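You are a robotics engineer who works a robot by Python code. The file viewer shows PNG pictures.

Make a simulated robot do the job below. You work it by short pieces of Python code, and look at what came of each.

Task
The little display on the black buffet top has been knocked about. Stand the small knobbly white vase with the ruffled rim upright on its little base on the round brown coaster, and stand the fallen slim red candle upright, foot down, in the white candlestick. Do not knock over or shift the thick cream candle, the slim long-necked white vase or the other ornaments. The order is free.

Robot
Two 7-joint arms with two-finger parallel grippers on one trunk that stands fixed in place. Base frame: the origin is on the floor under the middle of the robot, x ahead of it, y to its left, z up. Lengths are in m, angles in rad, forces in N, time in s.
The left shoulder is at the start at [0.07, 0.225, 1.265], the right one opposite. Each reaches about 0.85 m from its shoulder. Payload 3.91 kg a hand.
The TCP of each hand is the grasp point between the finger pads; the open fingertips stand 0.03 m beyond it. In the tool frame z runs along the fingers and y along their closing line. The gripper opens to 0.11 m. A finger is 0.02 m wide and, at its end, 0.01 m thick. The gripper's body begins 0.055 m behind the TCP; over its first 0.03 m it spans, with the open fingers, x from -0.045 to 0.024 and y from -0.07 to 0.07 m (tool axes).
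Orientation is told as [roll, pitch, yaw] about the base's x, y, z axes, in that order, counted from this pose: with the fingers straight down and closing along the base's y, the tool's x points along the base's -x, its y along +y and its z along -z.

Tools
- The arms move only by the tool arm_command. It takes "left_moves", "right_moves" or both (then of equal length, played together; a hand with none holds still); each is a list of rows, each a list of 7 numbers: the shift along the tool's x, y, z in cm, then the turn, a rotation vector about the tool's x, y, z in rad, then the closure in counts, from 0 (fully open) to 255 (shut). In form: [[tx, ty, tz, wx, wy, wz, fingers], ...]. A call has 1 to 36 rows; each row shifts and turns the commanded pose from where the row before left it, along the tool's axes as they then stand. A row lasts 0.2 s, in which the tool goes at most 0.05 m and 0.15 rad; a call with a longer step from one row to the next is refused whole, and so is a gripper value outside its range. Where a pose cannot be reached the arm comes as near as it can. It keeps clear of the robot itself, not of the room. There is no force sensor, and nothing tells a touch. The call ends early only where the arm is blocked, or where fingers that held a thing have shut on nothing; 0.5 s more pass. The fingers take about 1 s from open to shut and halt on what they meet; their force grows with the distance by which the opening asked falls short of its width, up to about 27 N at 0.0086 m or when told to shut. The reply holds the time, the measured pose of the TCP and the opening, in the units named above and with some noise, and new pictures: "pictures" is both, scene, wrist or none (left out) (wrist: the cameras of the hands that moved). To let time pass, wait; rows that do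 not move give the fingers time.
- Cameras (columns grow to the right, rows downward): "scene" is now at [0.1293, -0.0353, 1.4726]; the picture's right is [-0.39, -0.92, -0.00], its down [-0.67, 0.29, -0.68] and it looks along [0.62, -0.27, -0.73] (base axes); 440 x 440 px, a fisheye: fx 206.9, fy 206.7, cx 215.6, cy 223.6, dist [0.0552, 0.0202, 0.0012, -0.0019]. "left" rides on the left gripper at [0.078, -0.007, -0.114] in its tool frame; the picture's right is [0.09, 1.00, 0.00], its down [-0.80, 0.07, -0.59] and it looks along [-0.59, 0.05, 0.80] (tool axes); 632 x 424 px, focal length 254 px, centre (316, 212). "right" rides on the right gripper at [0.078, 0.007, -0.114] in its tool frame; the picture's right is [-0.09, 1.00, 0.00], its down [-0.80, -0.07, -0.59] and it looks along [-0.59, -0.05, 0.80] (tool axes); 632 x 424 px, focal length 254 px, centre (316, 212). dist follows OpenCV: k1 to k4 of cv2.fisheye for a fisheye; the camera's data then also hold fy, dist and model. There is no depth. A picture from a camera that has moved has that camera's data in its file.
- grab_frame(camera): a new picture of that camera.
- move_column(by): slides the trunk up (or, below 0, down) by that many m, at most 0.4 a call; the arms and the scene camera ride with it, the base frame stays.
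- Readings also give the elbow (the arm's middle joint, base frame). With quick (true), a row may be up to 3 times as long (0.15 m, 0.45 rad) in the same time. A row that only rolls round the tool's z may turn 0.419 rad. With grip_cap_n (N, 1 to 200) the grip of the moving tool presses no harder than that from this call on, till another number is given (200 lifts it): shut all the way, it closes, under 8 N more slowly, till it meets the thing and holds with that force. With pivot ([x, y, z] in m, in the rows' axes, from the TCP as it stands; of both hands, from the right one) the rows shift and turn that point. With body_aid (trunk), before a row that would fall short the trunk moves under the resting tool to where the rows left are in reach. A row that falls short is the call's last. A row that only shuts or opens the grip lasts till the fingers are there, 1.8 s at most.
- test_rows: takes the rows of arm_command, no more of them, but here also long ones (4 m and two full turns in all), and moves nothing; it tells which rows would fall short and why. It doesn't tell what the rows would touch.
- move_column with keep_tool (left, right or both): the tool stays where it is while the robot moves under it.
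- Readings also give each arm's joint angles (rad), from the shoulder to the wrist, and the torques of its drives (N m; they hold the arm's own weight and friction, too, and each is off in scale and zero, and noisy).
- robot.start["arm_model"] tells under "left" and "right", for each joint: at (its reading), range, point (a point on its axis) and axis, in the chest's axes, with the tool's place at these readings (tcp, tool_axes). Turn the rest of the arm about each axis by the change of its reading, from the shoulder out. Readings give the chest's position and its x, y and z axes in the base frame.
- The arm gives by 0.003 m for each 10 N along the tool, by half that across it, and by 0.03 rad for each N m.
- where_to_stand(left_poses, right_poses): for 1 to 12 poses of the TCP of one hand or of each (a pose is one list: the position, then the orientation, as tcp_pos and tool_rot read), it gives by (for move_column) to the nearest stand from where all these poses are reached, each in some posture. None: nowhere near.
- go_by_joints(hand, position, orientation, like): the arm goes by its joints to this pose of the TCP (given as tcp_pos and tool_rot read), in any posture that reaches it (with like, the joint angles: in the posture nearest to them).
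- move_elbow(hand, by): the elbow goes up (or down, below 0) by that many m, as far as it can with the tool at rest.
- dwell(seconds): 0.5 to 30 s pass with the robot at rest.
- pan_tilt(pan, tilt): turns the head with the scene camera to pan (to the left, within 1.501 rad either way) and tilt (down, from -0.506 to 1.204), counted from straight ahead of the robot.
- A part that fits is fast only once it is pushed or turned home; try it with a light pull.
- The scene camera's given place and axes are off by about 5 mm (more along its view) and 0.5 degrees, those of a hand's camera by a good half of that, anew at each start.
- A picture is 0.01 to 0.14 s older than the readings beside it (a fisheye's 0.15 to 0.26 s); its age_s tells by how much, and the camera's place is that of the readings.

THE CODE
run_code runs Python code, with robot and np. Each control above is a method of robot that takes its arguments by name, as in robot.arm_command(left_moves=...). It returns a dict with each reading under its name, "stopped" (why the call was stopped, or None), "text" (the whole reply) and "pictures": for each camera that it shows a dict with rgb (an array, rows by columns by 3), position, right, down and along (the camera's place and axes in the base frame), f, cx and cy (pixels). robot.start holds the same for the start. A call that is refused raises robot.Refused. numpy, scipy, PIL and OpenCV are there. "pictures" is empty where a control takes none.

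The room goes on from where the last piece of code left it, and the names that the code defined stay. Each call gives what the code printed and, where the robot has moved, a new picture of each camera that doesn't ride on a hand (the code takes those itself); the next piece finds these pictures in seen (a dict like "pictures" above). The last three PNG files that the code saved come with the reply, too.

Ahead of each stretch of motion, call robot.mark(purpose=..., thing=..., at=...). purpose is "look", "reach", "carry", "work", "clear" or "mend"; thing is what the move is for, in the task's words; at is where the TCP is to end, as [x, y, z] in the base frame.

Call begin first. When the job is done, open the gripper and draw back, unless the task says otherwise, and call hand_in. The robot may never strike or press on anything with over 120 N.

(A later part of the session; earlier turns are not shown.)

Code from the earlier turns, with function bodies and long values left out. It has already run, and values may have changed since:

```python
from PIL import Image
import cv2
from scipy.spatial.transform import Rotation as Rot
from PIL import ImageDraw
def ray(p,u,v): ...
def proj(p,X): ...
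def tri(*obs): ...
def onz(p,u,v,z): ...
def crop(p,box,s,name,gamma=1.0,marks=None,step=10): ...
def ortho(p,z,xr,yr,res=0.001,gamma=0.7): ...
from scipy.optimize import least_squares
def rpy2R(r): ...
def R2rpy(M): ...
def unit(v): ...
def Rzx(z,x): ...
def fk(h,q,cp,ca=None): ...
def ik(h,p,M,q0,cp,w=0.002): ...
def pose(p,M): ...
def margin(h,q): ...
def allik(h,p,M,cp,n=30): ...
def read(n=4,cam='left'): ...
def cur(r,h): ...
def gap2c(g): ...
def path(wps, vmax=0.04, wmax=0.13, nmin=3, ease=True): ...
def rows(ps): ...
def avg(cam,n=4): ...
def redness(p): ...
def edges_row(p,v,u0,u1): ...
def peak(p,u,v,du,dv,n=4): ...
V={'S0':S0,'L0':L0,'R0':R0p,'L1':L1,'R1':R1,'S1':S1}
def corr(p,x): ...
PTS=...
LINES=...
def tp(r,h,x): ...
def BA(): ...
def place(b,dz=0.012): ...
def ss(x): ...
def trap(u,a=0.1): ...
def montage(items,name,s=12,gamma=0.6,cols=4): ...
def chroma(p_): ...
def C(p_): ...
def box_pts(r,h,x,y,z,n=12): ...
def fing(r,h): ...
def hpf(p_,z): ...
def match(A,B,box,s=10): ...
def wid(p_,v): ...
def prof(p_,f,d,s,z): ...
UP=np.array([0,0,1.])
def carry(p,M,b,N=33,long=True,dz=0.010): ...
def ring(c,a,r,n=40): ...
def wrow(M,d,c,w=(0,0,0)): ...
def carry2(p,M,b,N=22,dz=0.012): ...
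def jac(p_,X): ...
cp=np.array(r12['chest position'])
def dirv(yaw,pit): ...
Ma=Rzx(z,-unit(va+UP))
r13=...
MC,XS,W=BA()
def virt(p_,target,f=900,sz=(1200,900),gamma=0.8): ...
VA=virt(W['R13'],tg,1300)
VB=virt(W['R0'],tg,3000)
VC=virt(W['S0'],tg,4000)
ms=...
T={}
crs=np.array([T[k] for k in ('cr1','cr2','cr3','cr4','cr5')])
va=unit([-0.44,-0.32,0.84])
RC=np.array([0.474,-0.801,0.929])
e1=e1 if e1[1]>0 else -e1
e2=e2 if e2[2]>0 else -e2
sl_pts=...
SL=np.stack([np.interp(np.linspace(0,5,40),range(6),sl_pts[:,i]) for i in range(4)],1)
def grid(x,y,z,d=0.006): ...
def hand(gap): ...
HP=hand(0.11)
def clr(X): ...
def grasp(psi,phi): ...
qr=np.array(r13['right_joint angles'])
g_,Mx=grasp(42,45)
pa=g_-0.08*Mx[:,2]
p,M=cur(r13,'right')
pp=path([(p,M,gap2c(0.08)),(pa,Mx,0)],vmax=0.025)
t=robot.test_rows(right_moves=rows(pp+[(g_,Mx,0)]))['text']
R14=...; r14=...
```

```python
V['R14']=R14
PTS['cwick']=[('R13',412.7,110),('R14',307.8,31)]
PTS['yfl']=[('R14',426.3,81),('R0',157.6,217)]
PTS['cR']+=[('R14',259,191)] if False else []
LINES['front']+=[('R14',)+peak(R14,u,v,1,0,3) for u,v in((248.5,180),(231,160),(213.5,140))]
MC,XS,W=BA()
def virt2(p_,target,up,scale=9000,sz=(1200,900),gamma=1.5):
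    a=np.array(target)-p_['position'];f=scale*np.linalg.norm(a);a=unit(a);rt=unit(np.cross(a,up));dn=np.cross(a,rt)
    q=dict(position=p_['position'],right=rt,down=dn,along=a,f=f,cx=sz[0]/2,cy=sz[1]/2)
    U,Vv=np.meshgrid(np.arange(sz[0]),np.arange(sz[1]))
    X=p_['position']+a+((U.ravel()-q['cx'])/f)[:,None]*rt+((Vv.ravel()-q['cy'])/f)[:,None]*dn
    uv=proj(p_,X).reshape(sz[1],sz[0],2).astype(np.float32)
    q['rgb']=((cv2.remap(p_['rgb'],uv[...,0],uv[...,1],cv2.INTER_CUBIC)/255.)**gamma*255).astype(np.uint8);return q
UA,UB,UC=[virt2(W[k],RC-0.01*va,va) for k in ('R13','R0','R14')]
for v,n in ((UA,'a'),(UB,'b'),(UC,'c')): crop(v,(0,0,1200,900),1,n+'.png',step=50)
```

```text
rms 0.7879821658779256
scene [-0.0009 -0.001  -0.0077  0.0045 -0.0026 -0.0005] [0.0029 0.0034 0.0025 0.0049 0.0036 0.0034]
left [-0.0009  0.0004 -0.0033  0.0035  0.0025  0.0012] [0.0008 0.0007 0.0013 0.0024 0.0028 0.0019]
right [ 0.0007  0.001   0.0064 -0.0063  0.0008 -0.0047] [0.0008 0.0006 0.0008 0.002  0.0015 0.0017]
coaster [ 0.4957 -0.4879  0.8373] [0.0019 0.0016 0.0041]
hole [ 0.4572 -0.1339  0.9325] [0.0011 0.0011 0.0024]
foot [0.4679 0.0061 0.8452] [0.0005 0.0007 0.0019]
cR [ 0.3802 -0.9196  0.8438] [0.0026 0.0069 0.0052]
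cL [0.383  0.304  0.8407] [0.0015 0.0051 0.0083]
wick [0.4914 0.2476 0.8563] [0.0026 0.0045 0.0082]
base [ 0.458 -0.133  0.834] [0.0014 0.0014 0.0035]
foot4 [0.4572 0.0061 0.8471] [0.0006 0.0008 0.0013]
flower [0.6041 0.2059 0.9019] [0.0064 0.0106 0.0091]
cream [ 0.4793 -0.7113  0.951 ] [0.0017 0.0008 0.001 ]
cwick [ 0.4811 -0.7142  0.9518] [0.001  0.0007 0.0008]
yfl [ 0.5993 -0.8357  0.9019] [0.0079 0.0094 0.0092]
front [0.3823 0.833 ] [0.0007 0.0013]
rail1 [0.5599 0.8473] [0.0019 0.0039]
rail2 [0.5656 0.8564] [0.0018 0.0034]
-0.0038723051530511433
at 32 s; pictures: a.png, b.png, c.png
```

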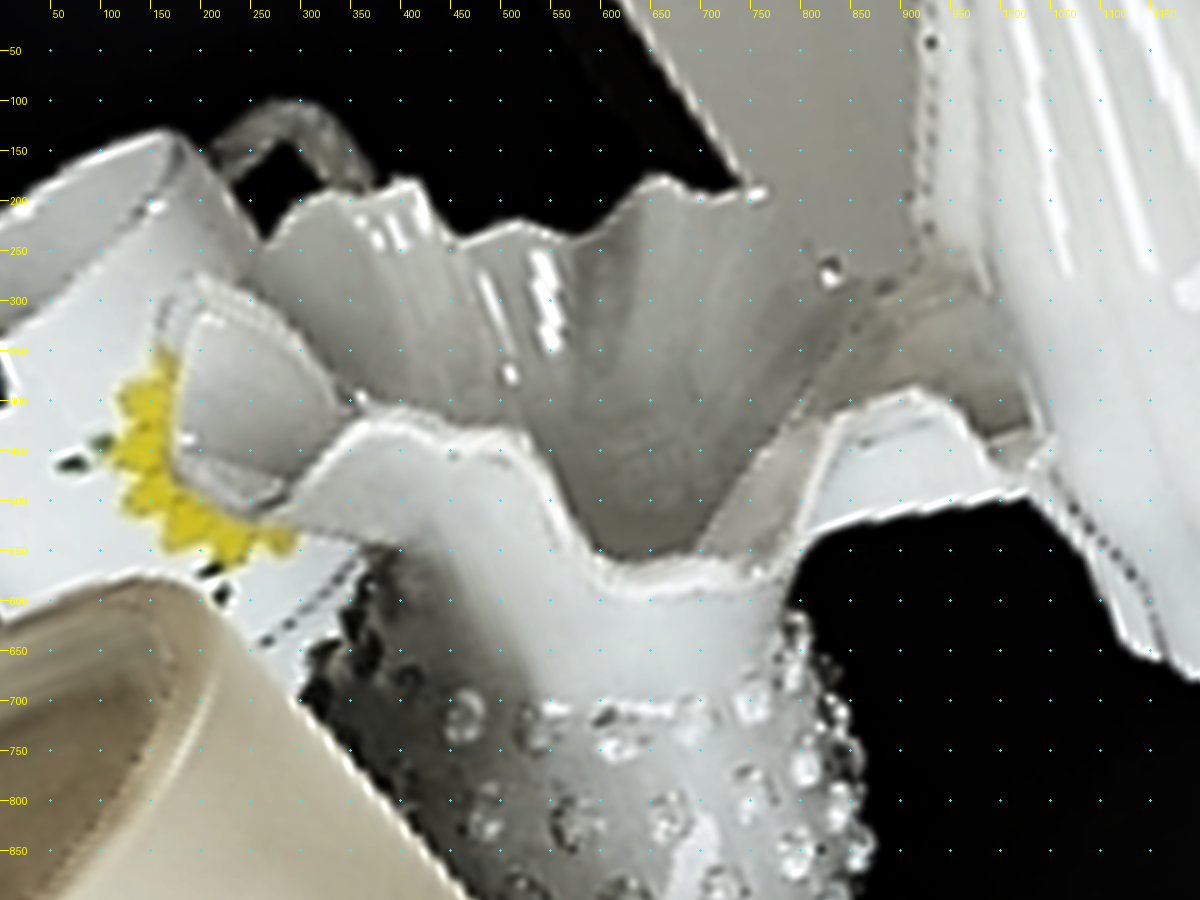

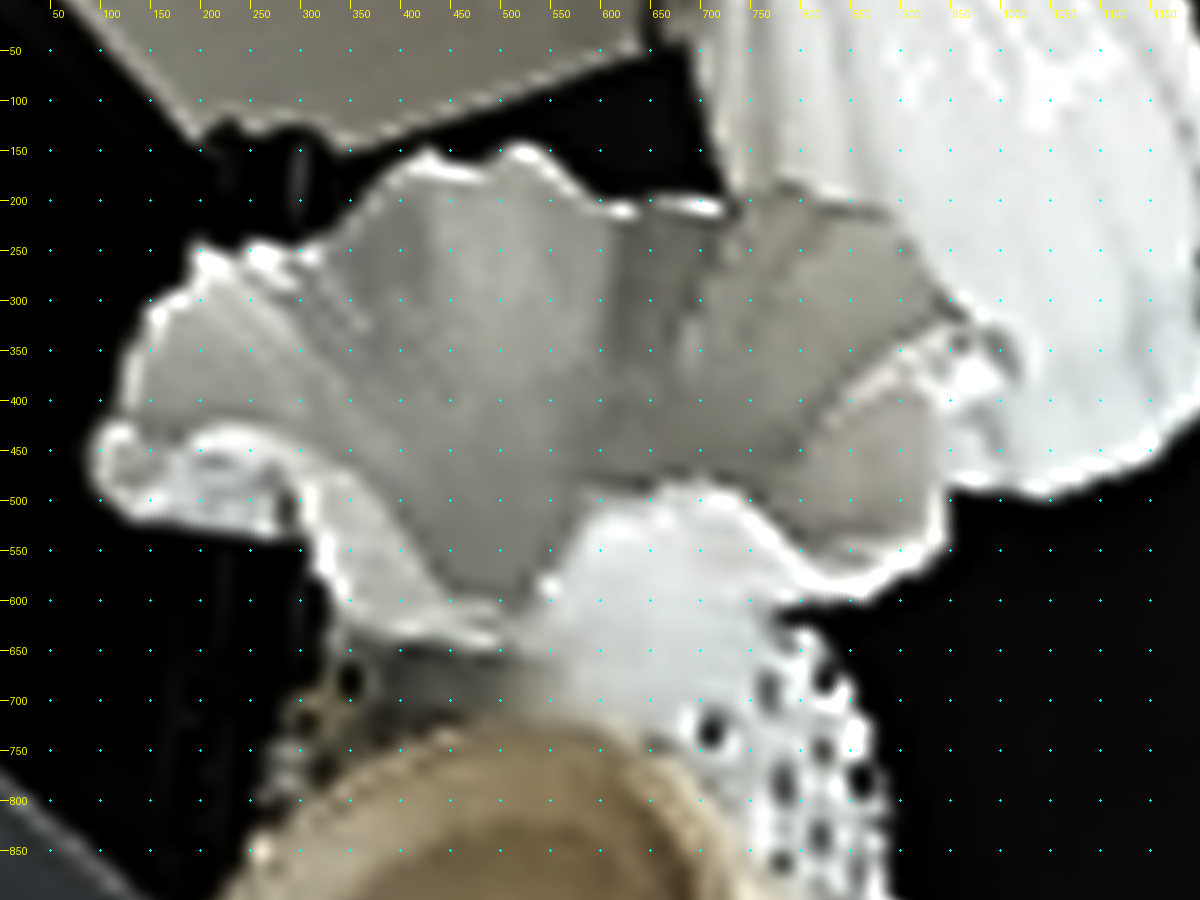

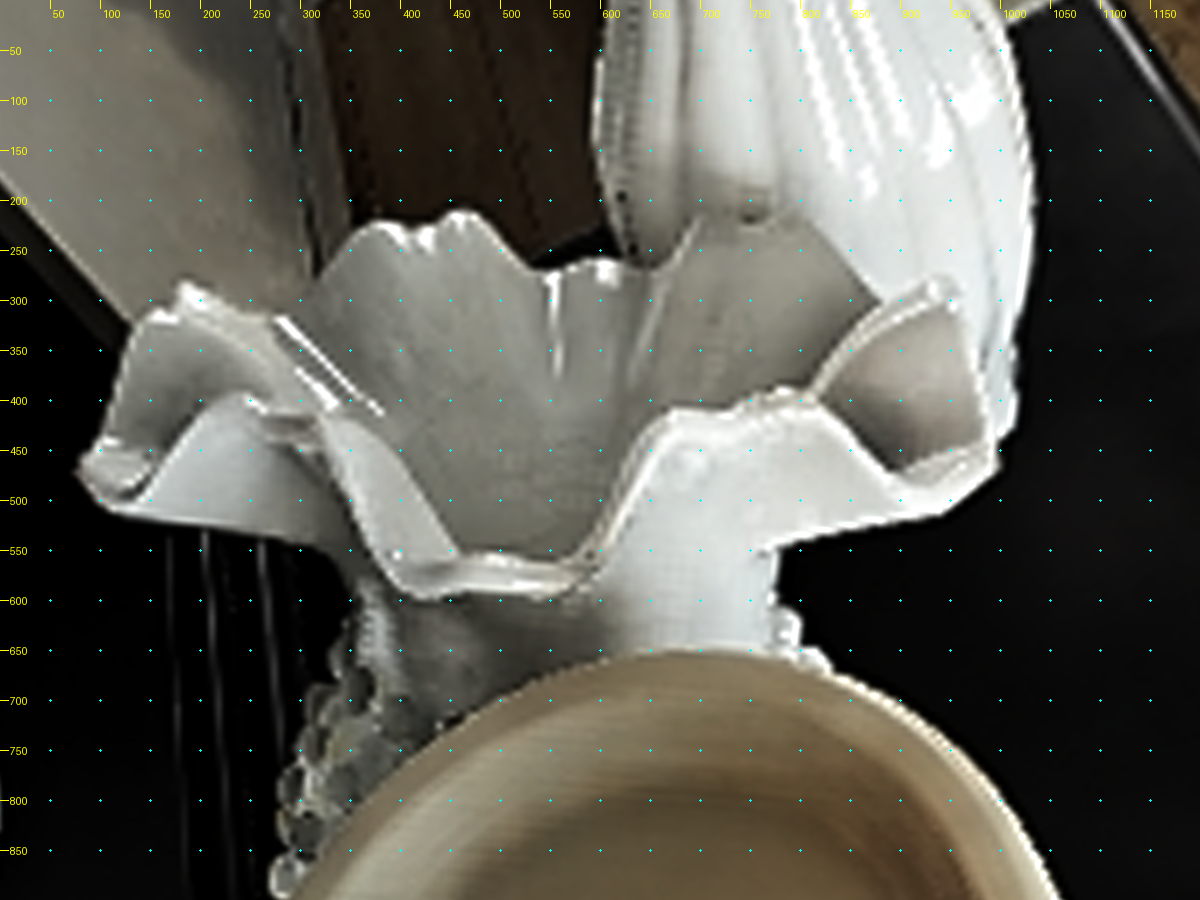

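```python
cs_=[('c1a',(925,392),(935,335),(945,288)),('c1b',(837,415),(885,375),(880,315)),
('t1a',(772,575),(940,540),(995,465)),('t1b',(605,580),(815,585),(905,497)),
('c2a',(520,440),(725,492),(805,397)),('c2b',(365,420),(600,505),(670,415)),
('t2a',(275,505),(510,635),(570,580)),('t2b',(175,470),(355,620),(400,585)),
('c3a',(215,290),(295,470),(325,415)),('c3b',(180,290),(205,437),(235,400)),
('t3a',None,(135,512),(120,503)),('t3b',None,(98,440),(83,465)),
('c4a',(320,197),(152,312),(145,317)),('c4b',(410,182),(200,247),(185,289)),
('t4a',(460,245),(240,255),None),('t4b',(585,240),(330,240),None),
('c5a',(660,180),(425,157),(375,227)),('c5b',(755,192),(520,150),(465,214)),
('t5a',(830,275),(600,205),(535,272)),('t5b',(915,290),(725,207),(650,270)),
('c6a',(930,260),(780,187),(705,217)),('c6b',(985,275),(885,210),(795,217)),
('t6a',(1035,420),(975,315),None),('t6b',(1030,485),(1015,385),None)]
RIM={}
for k,a,b_,c in cs_:
    X,e=tri(*[(v,)+o for v,o in ((UA,a),(UB,b_),(UC,c)) if o]);RIM[k]=X;d=X-RC
    print(k,X,e,np.degrees(np.arctan2(d@e2,d@e1)).round(),np.hypot(d@e1,d@e2).round(4),(d@va).round(4))
for t_ in 'ct':
    A=np.array([v for k,v in RIM.items() if k[0]==t_]);s=np.linalg.svd(A-A.mean(0));print(A.mean(0),s[1],s[2][2])
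A=np.array(list(RIM.values()))
im=Image.new('RGB',(1500,500),'white');dr=ImageDraw.Draw(im)
g_,Mx=grasp(42,45);Lc=(A-g_)@Mx
for k,(U,Vv) in enumerate((((A-RC)@e1,(A-RC)@e2),(Lc[:,0],Lc[:,2]),(Lc[:,1],Lc[:,0]))):
    pts=[(250+500*k+u*4000,250+v*4000) for u,v in zip(U,Vv)];dr.line(pts+pts[:1],fill='blue')
    for n,pt in zip(RIM,pts): dr.text(pt,n,fill='black')
dr.rectangle([750-40,250-200,750+40,250+120],outline='red')
for s in (1,-1): dr.line([1250+s*220,210,1250+s*220,290],fill='red')
im.save('a.png')
for k,l in zip(RIM,Lc): print(k,l)
```

```text
c1a [ 0.4372 -0.802   0.9177] [0.0016, 0.0017, 0.0008] -57.0 0.0379 0.007
c1b [ 0.4441 -0.7979  0.9201] [0.0007, 0.0016, 0.001] -50.0 0.031 0.0047
t1a [ 0.4397 -0.775   0.9187] [0.0015, 0.0014, 0.0003] -21.0 0.0442 -0.0019
t1b [ 0.4495 -0.7668  0.9285] [0.0006, 0.0015, 0.001] -0.0 0.0421 -0.0006
c2a [ 0.4535 -0.7714  0.9423] [0.0008, 0.0014, 0.0006] 12.0 0.0369 0.0107
c2b [ 0.464  -0.767   0.9515] [0.0002, 0.0009, 0.0011] 34.0 0.0401 0.0124
t2a [ 0.4778 -0.7598  0.9462] [0.0017, 0.0019, 0.0006] 46.0 0.0448 -0.0004
t2b [ 0.4923 -0.7625  0.9516] [0.0006, 0.0011, 0.0005] 65.0 0.0482 -0.0014
c3a [ 0.494  -0.7788  0.96  ] [0.0025, 0.0026, 0.0006] 81.0 0.0418 0.0101
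c3b [ 0.5032 -0.7836  0.9612] [0.0005, 0.002, 0.0018] 94.0 0.046 0.0086
t3a [ 0.5108 -0.7723  0.9663] [0.0002, 0.0002] 88.0 0.0594 0.006
t3b [ 0.5227 -0.7934  0.9545] [0.0001, 0.0001] 114.0 0.0554 -0.0024
c4a [ 0.5172 -0.8141  0.9511] [0.0013, 0.0025, 0.0013] 136.0 0.0501 0.0037
c4b [ 0.5157 -0.826   0.944 ] [0.0007, 0.0013, 0.0006] 152.0 0.0508 0.0023
t4a [ 0.5178 -0.8303  0.933 ] [0.0013, 0.0013] 161.0 0.0524 -0.0065
t4b [ 0.5119 -0.8405  0.9217] [0.0008, 0.0008] 178.0 0.0543 -0.0102
c5a [ 0.4973 -0.8443  0.9259] [0.0005, 0.0008, 0.0005] -172.0 0.0493 0.001
c5b [ 0.4876 -0.847   0.9193] [0.001, 0.0014, 0.0005] -157.0 0.0489 0.0006
t5a [ 0.484  -0.8467  0.9056] [0.0007, 0.0012, 0.0006] -146.0 0.0515 -0.0094
t5b [ 0.4694 -0.8422  0.9028] [0.0016, 0.0009, 0.0008] -129.0 0.0486 -0.0068
c6a [ 0.4591 -0.8365  0.9107] [0.0013, 0.0015, 0.0004] -118.0 0.0426 0.0025
c6b [ 0.4477 -0.8298  0.9104] [0.0024, 0.0026, 0.0013] -101.0 0.0429 0.0052
t6a [ 0.4399 -0.8167  0.9012] [0.0012, 0.0012] -81.0 0.0466 -0.0033
t6b [ 0.436  -0.8064  0.9004] [0.0015, 0.0015] -68.0 0.0475 -0.0056
[ 0.4767 -0.8082  0.9345] [0.1067 0.1044 0.0036] [ 0.4084  0.4313 -0.8045]
[ 0.4793 -0.8011  0.9275] [0.1268 0.117  0.0073] [-0.4347 -0.4157  0.7989]
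c1a [-0.009  -0.0374  0.0111]
c1b [-0.0039 -0.031   0.0093]
t1a [ 0.0154 -0.0395 -0.0007]
t1b [ 0.0225 -0.0282 -0.0097]
c2a [ 0.0151 -0.0182 -0.0182]
c2b [ 0.0193 -0.0058 -0.0248]
t2a [ 0.0319  0.0032 -0.0193]
t2b [ 0.0324  0.0189 -0.0184]
c3a [ 0.0157  0.0266 -0.018 ]
c3b [ 0.014   0.0362 -0.0142]
t3a [ 0.0247  0.0431 -0.0211]
t3b [0.0139 0.0527 0.0016]
c4a [-0.0051  0.05    0.0118]
c4b [-0.0137  0.0479  0.0225]
t4a [-0.0131  0.0461  0.0344]
t4b [-0.0202  0.038   0.0466]
c5a [-0.0297  0.0272  0.0403]
c5b [-0.033   0.0163  0.0442]
t5a [-0.0293  0.0075  0.0547]
t5b [-0.0291 -0.0075  0.0507]
c6a [-0.0301 -0.0146  0.0385]
c6b [-0.0277 -0.0261  0.0324]
t6a [-0.0156 -0.0391  0.0323]
t6b [-0.0074 -0.0447  0.0273]
at 32 s; pictures: a.png
```

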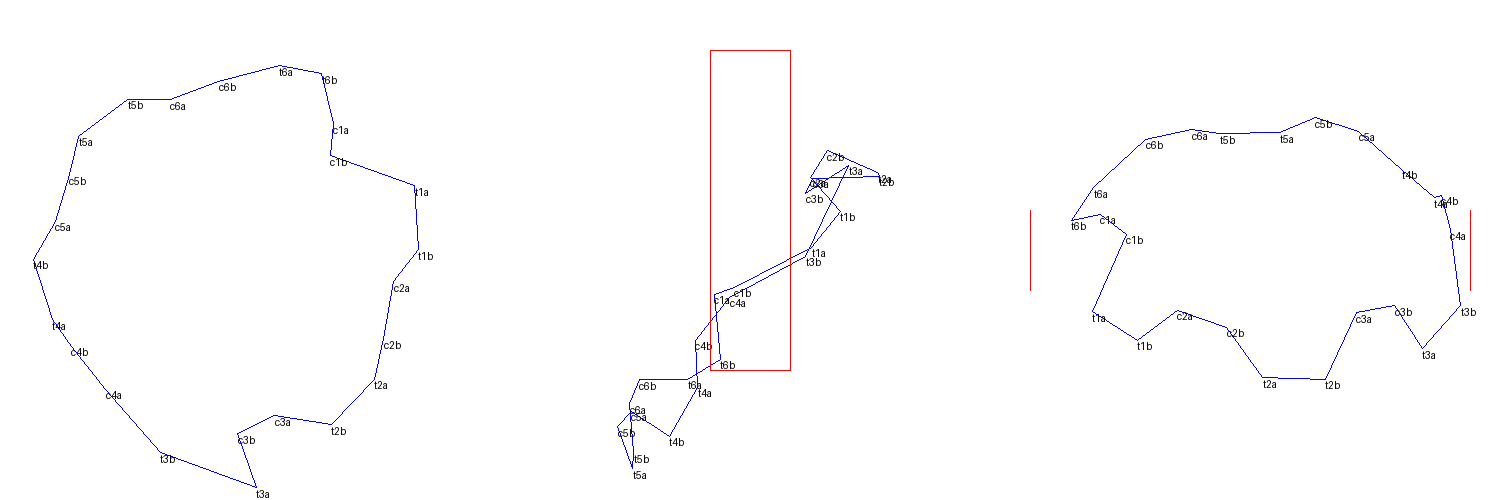

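```python
def tang(p_,uv,c,a,):  # distance of a sight ray from an axis line
    o,d=ray(p_,*uv);n=unit(np.cross(d,a));return abs((np.array(c)-o)@n)
def fitcircle(obs,x0):
    def f(x):
        o=[]
        for p_,uv in obs:
            o.append(np.linalg.norm(proj(p_,ring(x[:3],UP,x[3],720))-uv,axis=1).min())
        return o
    s=least_squares(f,x0,x_scale=0.001,diff_step=2e-4);return s.x,s.fun.round(1)
obs=[(W['R14'],uv) for uv in ((300,96.5),(330,87.5),(352,63),(366,27),(280,92.5),(258,76))]+[(W['R13'],uv) for uv in ((372,123),(385,131),(415,124.5),(445,109),(460,88),(445,83),(410,91))]
print(fitcircle(obs,[0.479,-0.711,0.951,0.03]))
print('belly',tri((W['R14'],291.5,166),(W['R13'],256.5,125),(W['R0'],112,156.5)))
print([tang(W[v],uv,[0.435,-0.85,0.9],unit([-.15,-.06,1])) for v,uv in (('R14',(262.5,160)),('R14',(321,172)),('R13',(228.5,120)),('R13',(284,135)),('R0',(112,141)),('R0',(112,172)))])
va=unit([-0.42,-0.40,0.815]);RC=(RIM['t1a']+RIM['t4a']+RIM['t3b']+RIM['t6b'])/4;print(RC)
e1=unit(np.cross(UP,va));e1=e1 if e1[1]>0 else -e1
e2=np.cross(va,e1);e2=e2 if e2[2]>0 else -e2
def hand(gap):
    g=gap/2;o=[]
    for s in (1,-1): o+=[grid((-.01,.01),(s*g,s*(g+.011)),(0.005,.03),.004),grid((-.011,.011),(s*g,s*(g+.016)),(-.055,.005))]
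    cam=grid((-.03,.03),(-.023,.023),(-.028,.008))@np.array([[-.09,1,0],[-.8,-.07,-.59],[-.59,-.05,.8]])+[0.078,0.007,-0.114]
    o+=[grid((-.045,.024),(-.072,.072),(-.115,-.055),.006),cam,grid((-.05,.05),(-.05,.05),(-.23,-.125),.02)]
    return np.vstack(o)
HP=hand(0.11)
def grasp(psi,phi):
    psi,phi=np.radians([psi,phi]);e=np.cos(psi)*e1+np.sin(psi)*e2;d=np.cos(phi)*va+np.sin(phi)*e
    return RC+0.006*d,Rzx(-d,e)
p,M=cur(r14,'right');qr=np.array(r14['right_joint angles'])
for psi in (50,55,60,65):
    for phi in (45,52,58):
        g_,Mx=grasp(psi,phi)
        print(psi,phi,clr(g_+HP@Mx.T),[((RIM[k]-g_)@Mx*1000).round().astype(int).tolist() for k in ('t1a','t6b','t3b','t4a')],robot.test_rows(right_moves=rows(path([(p,M,0),(g_-0.04*Mx[:,2],Mx,0),(g_,Mx,0)])))['text'][:150])
```

```text
(array([ 0.4823, -0.7139,  0.9519,  0.0323]), array([0.2, 1.6, 0.1, 1.6, 0.7, 0.7, 0.8, 0.1, 0.5, 1.1, 0.6, 0.7, 1.2]))
belly (array([ 0.4443, -0.8638,  0.8897]), [0.003, 0.0012, 0.0034])
[np.float64(0.018189623681736836), np.float64(0.03444919139238347), np.float64(0.0274362774541389), np.float64(0.02741196723817921), np.float64(0.02392197648270153), np.float64(0.028799620375390217)]
[ 0.479  -0.8013  0.9266]
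50 45 [0.026 0.015 0.019 0.042] [[14, -44, -8], [-11, -48, 19], [13, 48, -9], [-17, 43, 22]] every row is in reach
50 52 [0.018 0.013 0.02  0.042] [[12, -44, -9], [-9, -48, 20], [11, 48, -10], [-14, 43, 24]] every row is in reach
50 58 [0.011 0.011 0.02  0.042] [[11, -44, -10], [-8, -48, 21], [9, 48, -11], [-13, 43, 25]] every row is in reach
55 45 [0.025 0.02  0.02  0.044] [[11, -45, -5], [-14, -46, 22], [16, 47, -12], [-14, 45, 19]] every row is in reach
55 52 [0.017 0.018 0.021 0.044] [[10, -45, -6], [-12, -46, 23], [14, 47, -14], [-12, 45, 21]] every row is in reach
55 58 [0.01  0.016 0.021 0.044] [[9, -45, -7], [-10, -46, 24], [12, 47, -15], [-11, 45, 22]] every row is in reach
60 45 [0.025 0.025 0.021 0.047] [[9, -47, -2], [-17, -44, 24], [19, 44, -15], [-11, 46, 16]] every row is in reach
60 52 [0.017 0.023 0.021 0.047] [[8, -47, -3], [-14, -44, 26], [16, 44, -17], [-10, 46, 18]] every row is in reach
60 58 [0.01  0.021 0.015 0.047] [[7, -47, -4], [-12, -44, 28], [14, 44, -18], [-8, 46, 18]] every row is in reach
65 45 [0.024 0.03  0.018 0.05 ] [[6, -47, 1], [-19, -42, 27], [22, 42, -17], [-8, 48, 13]] every row is in reach
65 52 [0.016 0.028 0.01  0.049] [[5, -47, 0], [-17, -42, 29], [19, 42, -20], [-7, 48, 14]] every row is in reach
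65 58 [0.009 0.026 0.003 0.049] [[4, -47, 0], [-14, -42, 31], [16, 42, -22], [-6, 48, 15]] every row is in reach
at 32 s; pictures: scene
```

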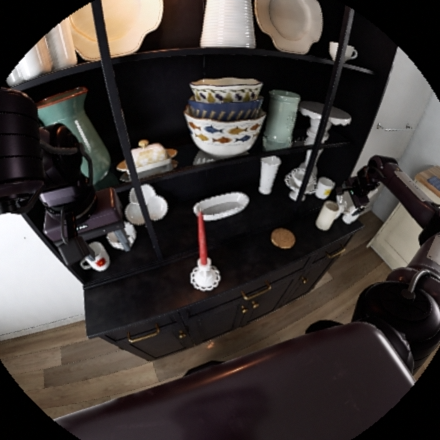

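```python
def clr(X):
    dr=np.hypot(X[:,0]-0.4815,X[:,1]+0.713)-0.032;dz=X[:,2]-0.954
    cream=np.where((dr<0)&(dz<0),np.maximum(dr,dz),np.hypot(np.maximum(dr,0),np.maximum(dz,0))).min()
    slim=(np.linalg.norm(X[:,None]-SL[None,:,:3],axis=2)-SL[:,3]).min()
    return np.round([cream,slim,0.568-X[:,0].max(),X[:,2].min()-0.836],3)
g_,Mx=grasp(58,54)
Lc=(np.array(list(RIM.values()))-g_)@Mx;print(Lc.min(0),Lc.max(0))
p,M=cur(r14,'right')
z=Mx[:,2]
pp=path([(p,M,0),(g_-0.05*z,Mx,0)],vmax=0.012,wmax=0.09)+[(g_-s*z,Mx,0) for s in (0.04,0.029,0.018,0.009,0.003,0)]
print(np.array([clr(a+HP@b_.T) for a,b_,c in pp]).min(0),len(pp))
t=robot.test_rows(right_moves=rows(pp))['text'];print(t,g_)
if t.startswith('every') and min(clr(a+HP@b_.T).min() for a,b_,c in pp)>0.009:
    robot.mark(purpose='reach',thing='small knobbly white vase',at=[float(x) for x in g_])
    r=robot.arm_command(right_moves=rows(pp));print(r['text']);r15=r
    R15=avg('right');S15=avg('scene')
    print(Rot.from_matrix(cur(r15,'right')[1]@Mx.T).as_rotvec())
    crop(R15,(0,0,632,424),2,'a.png',0.8,step=20)
    crop(R15,(180,40,450,260),5,'b.png',1.2,step=10,marks=proj(C(R15),np.array(list(RIM.values()))))
    crop(S15,(290,150,400,250),9,'c.png',0.7)
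```

```text
[-0.0317 -0.0461 -0.0377] [0.0285 0.046  0.0461]
[0.012 0.02  0.021 0.046] 11
every row is in reach [ 0.4782 -0.7985  0.9319]
time: 34.7
left_tcp_pos: [0.3911, 0.0718, 1.208]
left_tool_rot: [-0.007, -0.155, 0.0]
left_finger_gap: 0.0599
left_joint angles: [2.876, 0.353, -2.255, 2.128, -0.826, 0.799, -3.004]
left_joint torques: [6.5, 1.89, 3.9, -5.97, 0.08, -0.13, -0.2]
left_elbow: [0.1572, 0.3135, 1.5395]
right_tcp_pos: [0.4797, -0.8017, 0.9321]
right_tool_rot: [0.347, -0.379, -2.037]
right_finger_gap: 0.1091
right_joint angles: [1.237, 0.958, -0.962, 0.087, -0.859, -0.442, 2.372]
right_joint torques: [13.46, 5.43, 0.97, 2.97, 0.92, 0.03, 0.07]
right_elbow: [0.2497, -0.46, 1.2146]
right joints allow a turn about the tool's z of: [0.698, -5.236]
trunk travel left (down, up): [-0.76, 0.18]
chest position: [0.0032, -0.0036, 1.2644]
chest axes: [[1.0, 0.0, -0.0033], [0.0, 1.0, 0.0023], [0.0033, -0.0023, 1.0]]
head pan, tilt: [-0.405, 0.82]
[-0.004  -0.0083  0.0053]
at 35 s; pictures: scene, a.png, b.png, c.png
```

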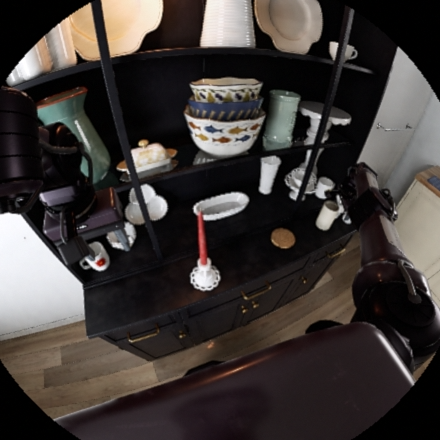

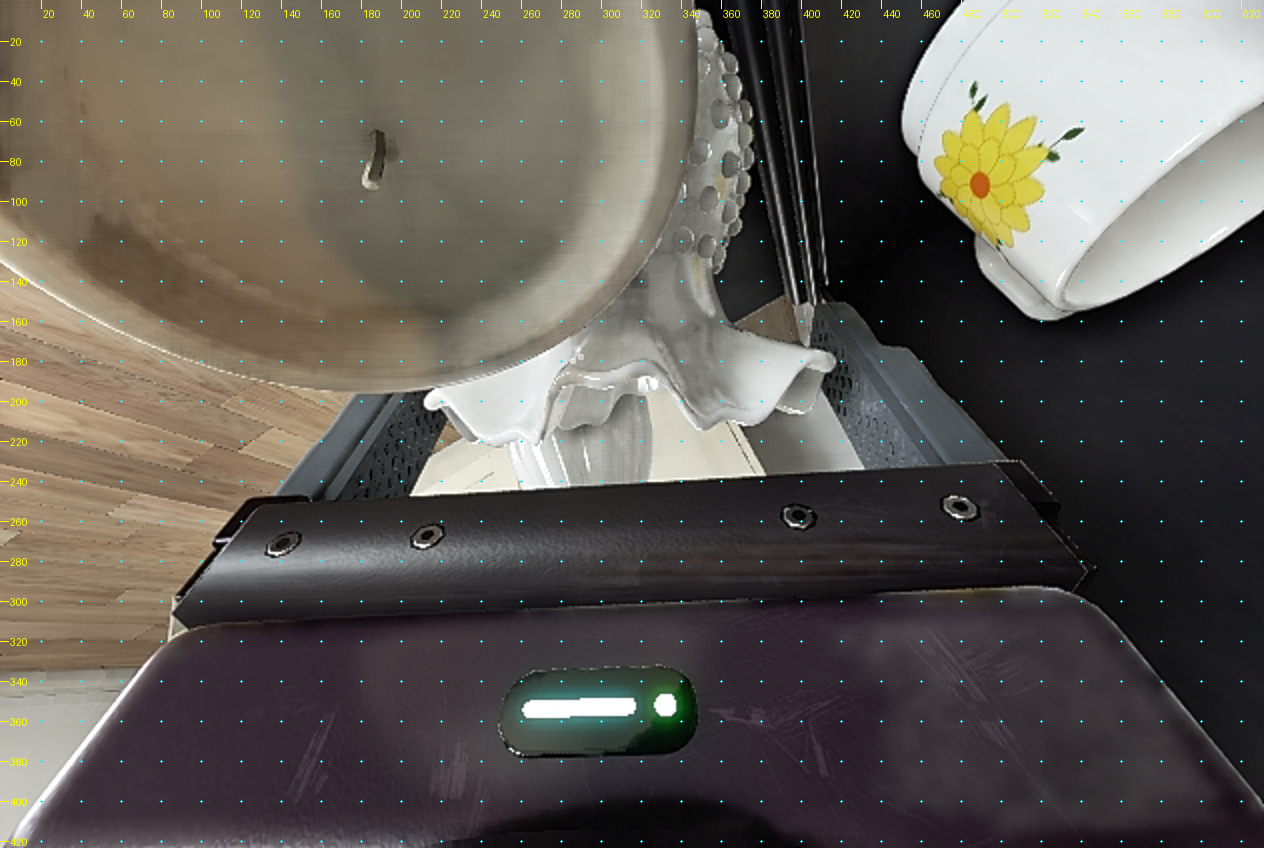

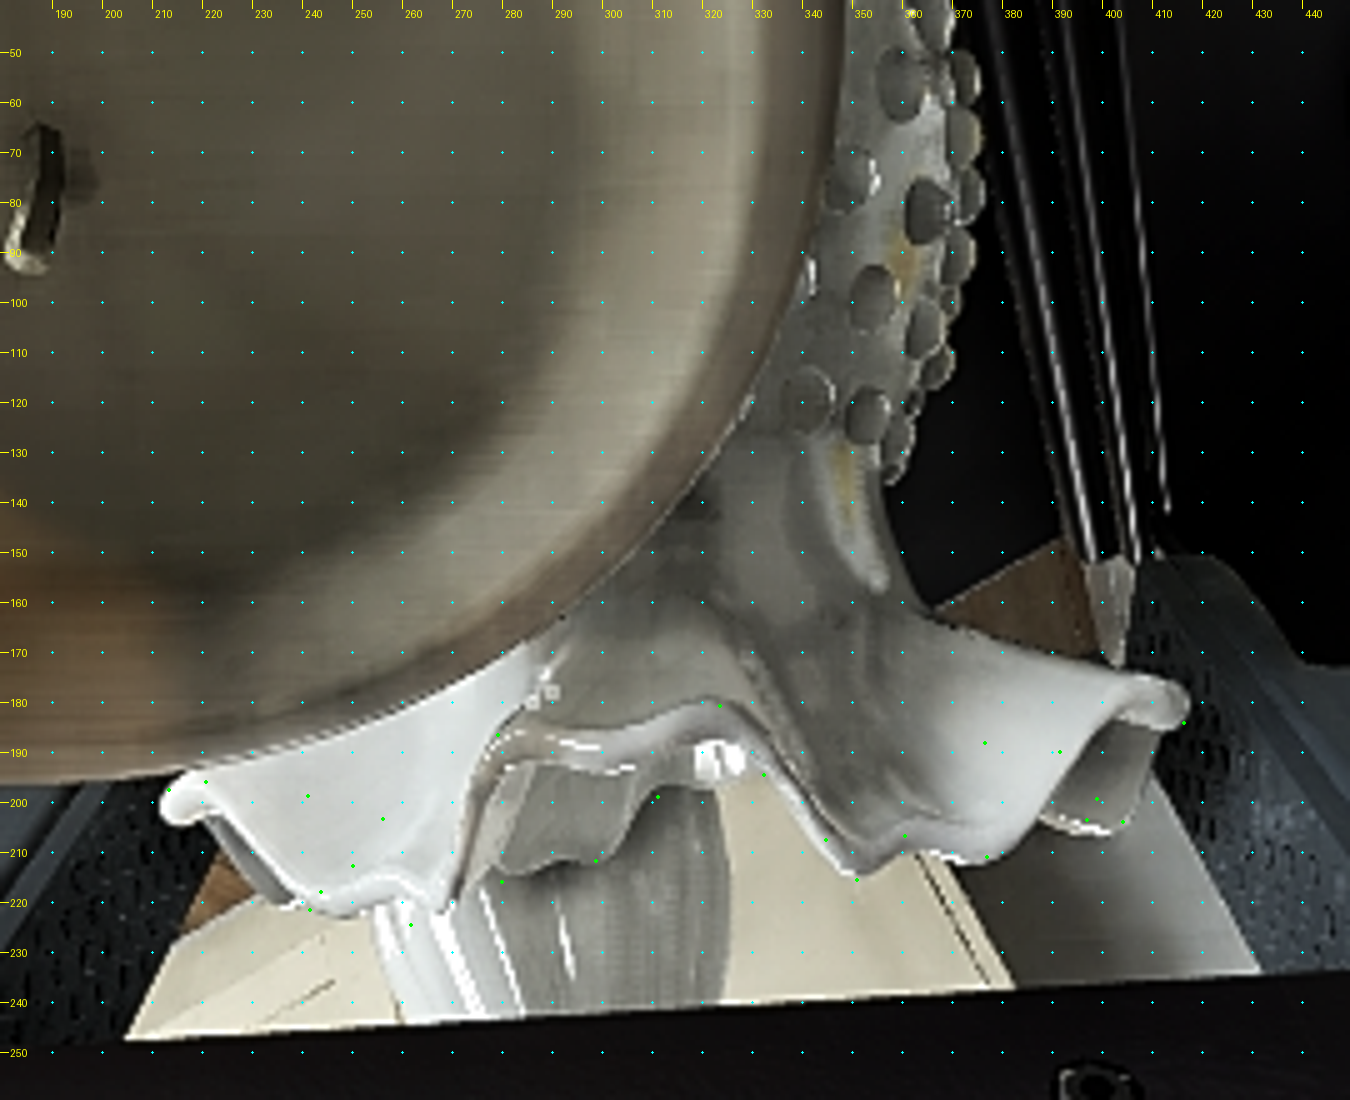

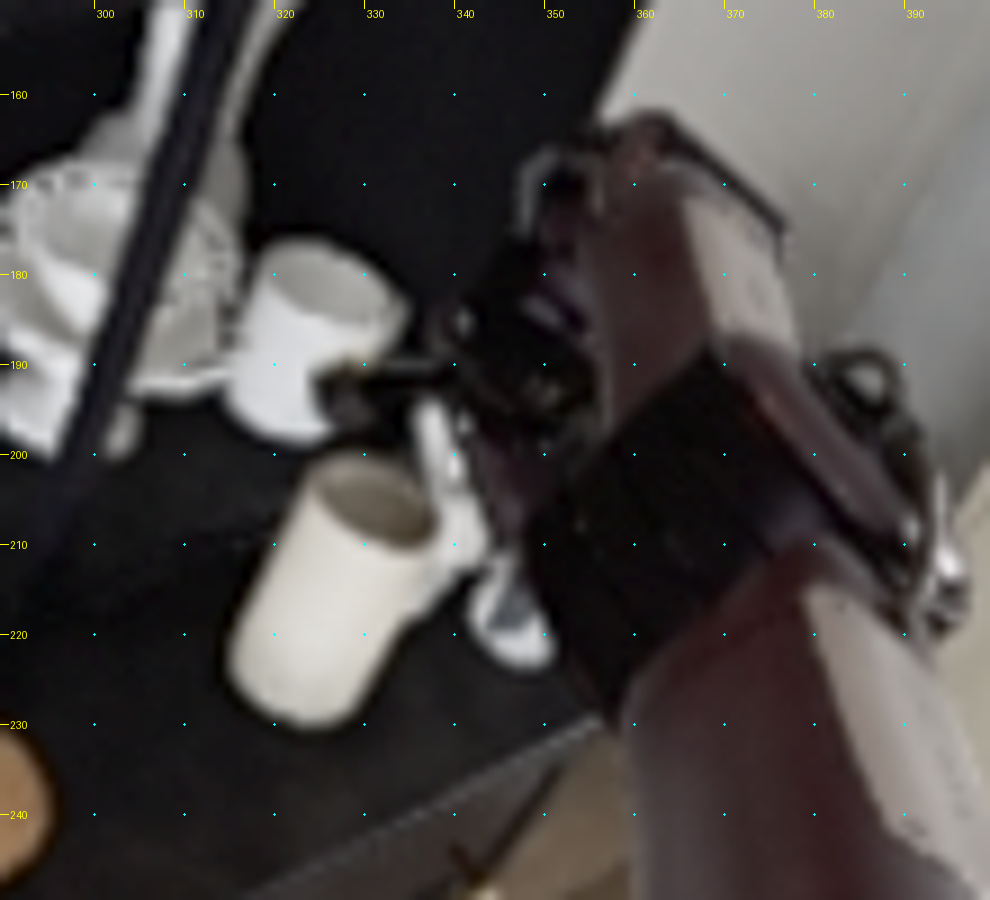

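```python
p,M=cur(r15,'right');c15=C(R15)
for k,obs in (('t1a',[(UA,775,575),(UB,945,540),(UC,998,465),(c15,211.7,200.5)]),('t3b',[(UB,92,455),(UC,78,468),(c15,417,180.5)]),('t3a',[(UB,135,515),(UC,120,508),(c15,408,175)]),('c4a',[(UA,320,197),(UB,152,312),(UC,145,317),(c15,404,205)])):
    X,e=tri(*obs);print(k,(X-p)@M,e)
for k in ('t1a','t1b','c1b','c1a','t6b','t3b','c4a','c4b','t4a','t4b'): print(k,((RIM[k]-p)@M*1000).round(1))
print(clr(p+HP@M.T), tri((W['R14'],307.8,31),(W['R13'],412.7,110),(c15,185,91)))
```

```text
t1a [ 0.0103 -0.0489 -0.0075] [0.0014, 0.0016, 0.0008, 0.0007]
t3b [ 0.0177  0.0435 -0.0167] [0.0006, 0.0009, 0.0004]
t3a [ 0.0231  0.0368 -0.0212] [0.0014, 0.0015, 0.0009]
c4a [-0.0017  0.0432 -0.0057] [0.0013, 0.0026, 0.0011, 0.0003]
t1a [ 10.4 -48.4  -6.6]
t1b [ 17.7 -39.  -17.5]
c1b [ -7.3 -36.9   3.5]
c1a [-12.7 -42.6   6.5]
t6b [-10.4 -47.7  23.4]
t3b [ 16.6  43.1 -17.1]
c4a [-1.7 43.5 -5.3]
c4b [-9.5 43.6  6.2]
t4a [-8.2 43.3 18.1]
t4b [-14.9  37.6  31.8]
[0.014 0.017 0.019 0.045] (array([ 0.4816, -0.7148,  0.9516]), [0.0005, 0.0004, 0.0008])
at 35 s; pictures: none, as the robot has not moved
```

```python
r=robot.arm_command(right_moves=[[0.1,-0.15,0,0,0,0,255],[0,0,0,0,0,0,255],[0,0,0,0,0,0,255]],grip_cap_n=11);print(r['text']);r16=r
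R16=avg('right');S16=avg('scene')
crop(R16,(180,40,450,260),5,'b.png',1.0,step=10,marks=proj(C(R16),np.array(list(RIM.values()))))
```

```text
time: 36.4
left_tcp_pos: [0.3912, 0.072, 1.208]
left_tool_rot: [-0.007, -0.155, 0.0]
left_finger_gap: 0.0599
left_joint angles: [2.878, 0.353, -2.255, 2.126, -0.826, 0.801, -3.004]
left_joint torques: [6.85, 1.63, 4.37, -5.99, 0.01, -0.07, -0.13]
left_elbow: [0.1572, 0.3135, 1.5395]
right_tcp_pos: [0.4785, -0.7999, 0.9315]
right_tool_rot: [0.344, -0.383, -2.045]
right_finger_gap: 0.0924
right_joint angles: [1.182, 1.004, -0.944, 0.199, -0.885, -0.466, 2.443]
right_joint torques: [13.65, 6.07, 2.15, 2.3, 0.86, -0.03, -0.01]
right_elbow: [0.235, -0.4692, 1.2052]
right joints allow a turn about the tool's z of: [3.142, -5.411]
trunk travel left (down, up): [-0.76, 0.18]
chest position: [0.0041, -0.0032, 1.2631]
chest axes: [[1.0, 0.0, -0.0034], [0.0, 1.0, 0.0022], [0.0034, -0.0022, 1.0]]
head pan, tilt: [-0.405, 0.82]
at 36 s; pictures: scene, b.png
```

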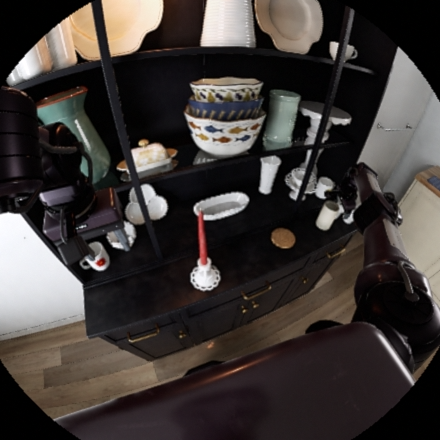

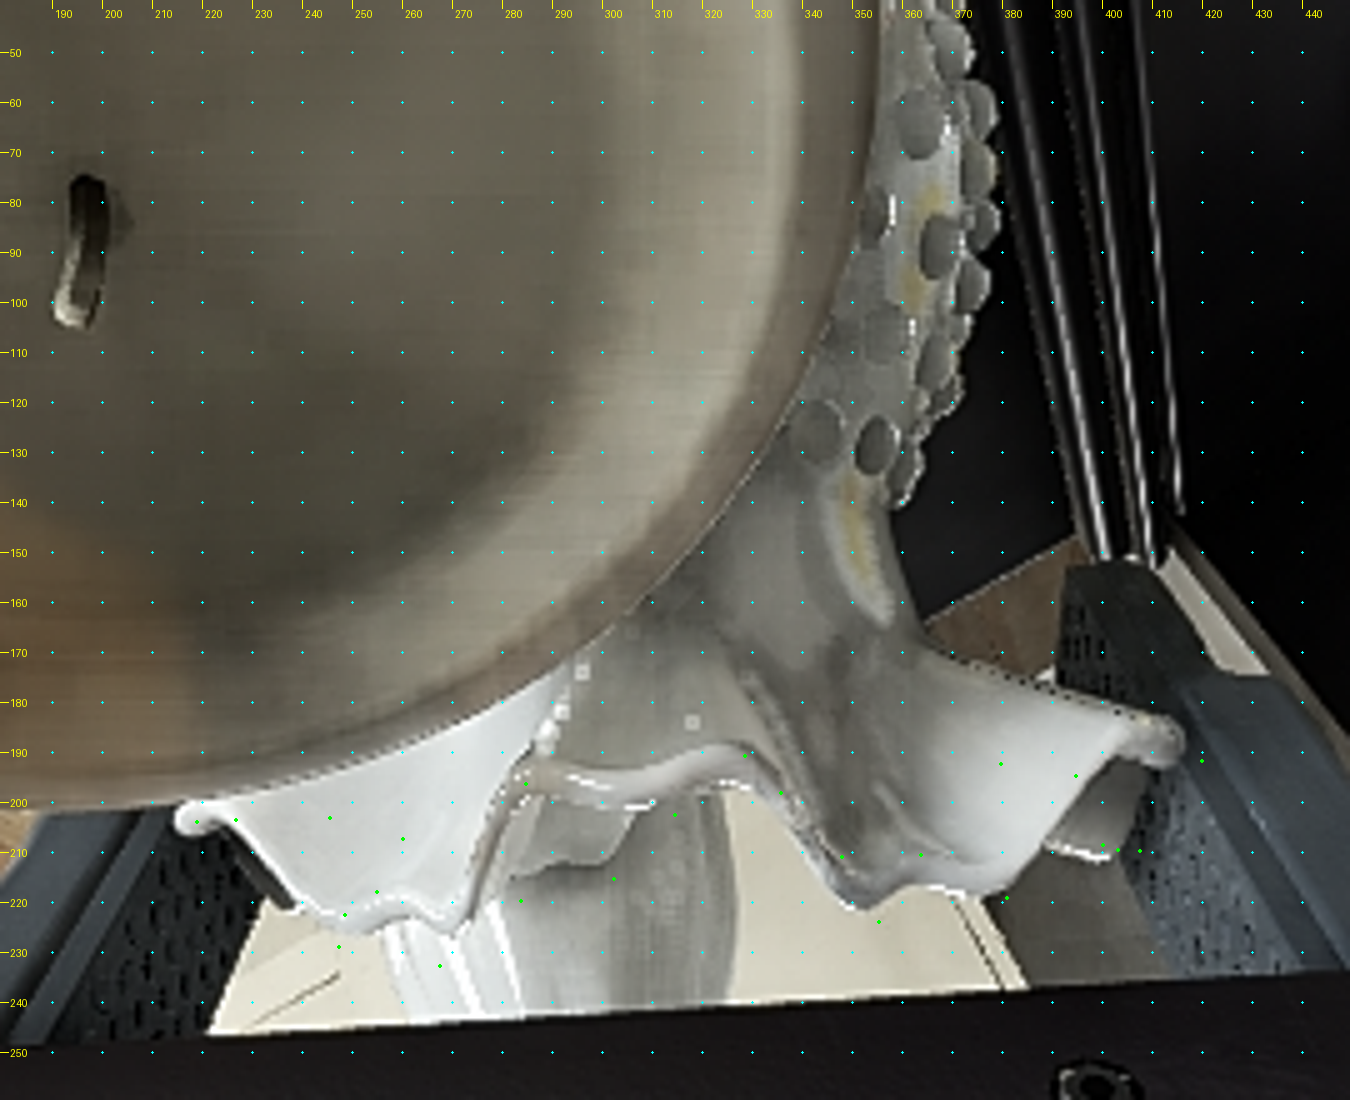

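```python
p,M=cur(r16,'right')
rw=[wrow(M,d,255) for d in ([0.001,0.001,0.002],[0.002,0.001,0.004],[0.001,0,0.006],[0.001,0,0.007],[0,0,0.007])]
t=robot.test_rows(right_moves=rw)['text'];print(t)
if t.startswith('every'):
    robot.mark(purpose='carry',thing='small knobbly white vase',at=[0.49,-0.485,0.945])
    r=robot.arm_command(right_moves=rw);print(r['text']);r17=r
    R17=avg('right');S17=avg('scene')
    crop(R17,(130,0,490,260),4,'b.png',1.0,step=10)
    crop(S17,(290,150,400,250),9,'c.png',0.7)
```

```text
every row is in reach
time: 38.6
left_tcp_pos: [0.391, 0.0715, 1.208]
left_tool_rot: [-0.007, -0.155, 0.0]
left_finger_gap: 0.0599
left_joint angles: [2.878, 0.354, -2.255, 2.128, -0.827, 0.801, -3.004]
left_joint torques: [7.18, 2.39, 4.04, -5.96, 0.0, -0.13, -0.18]
left_elbow: [0.1572, 0.3135, 1.5395]
right_tcp_pos: [0.4818, -0.7947, 0.9568]
right_tool_rot: [0.345, -0.385, -2.044]
right_finger_gap: 0.0924
right_joint angles: [1.183, 1.077, -0.958, 0.36, -0.972, -0.51, 2.55]
right_joint torques: [14.29, 6.59, 3.97, 2.54, 0.9, -0.14, -0.04]
right_elbow: [0.2171, -0.4824, 1.2158]
right joints allow a turn about the tool's z of: [4.712, -6.283]
trunk travel left (down, up): [-0.76, 0.18]
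chest position: [0.0049, -0.0036, 1.2634]
chest axes: [[1.0, 0.0, -0.0034], [0.0, 1.0, 0.0029], [0.0034, -0.0029, 1.0]]
head pan, tilt: [-0.405, 0.82]
at 39 s; pictures: scene, b.png, c.png
```

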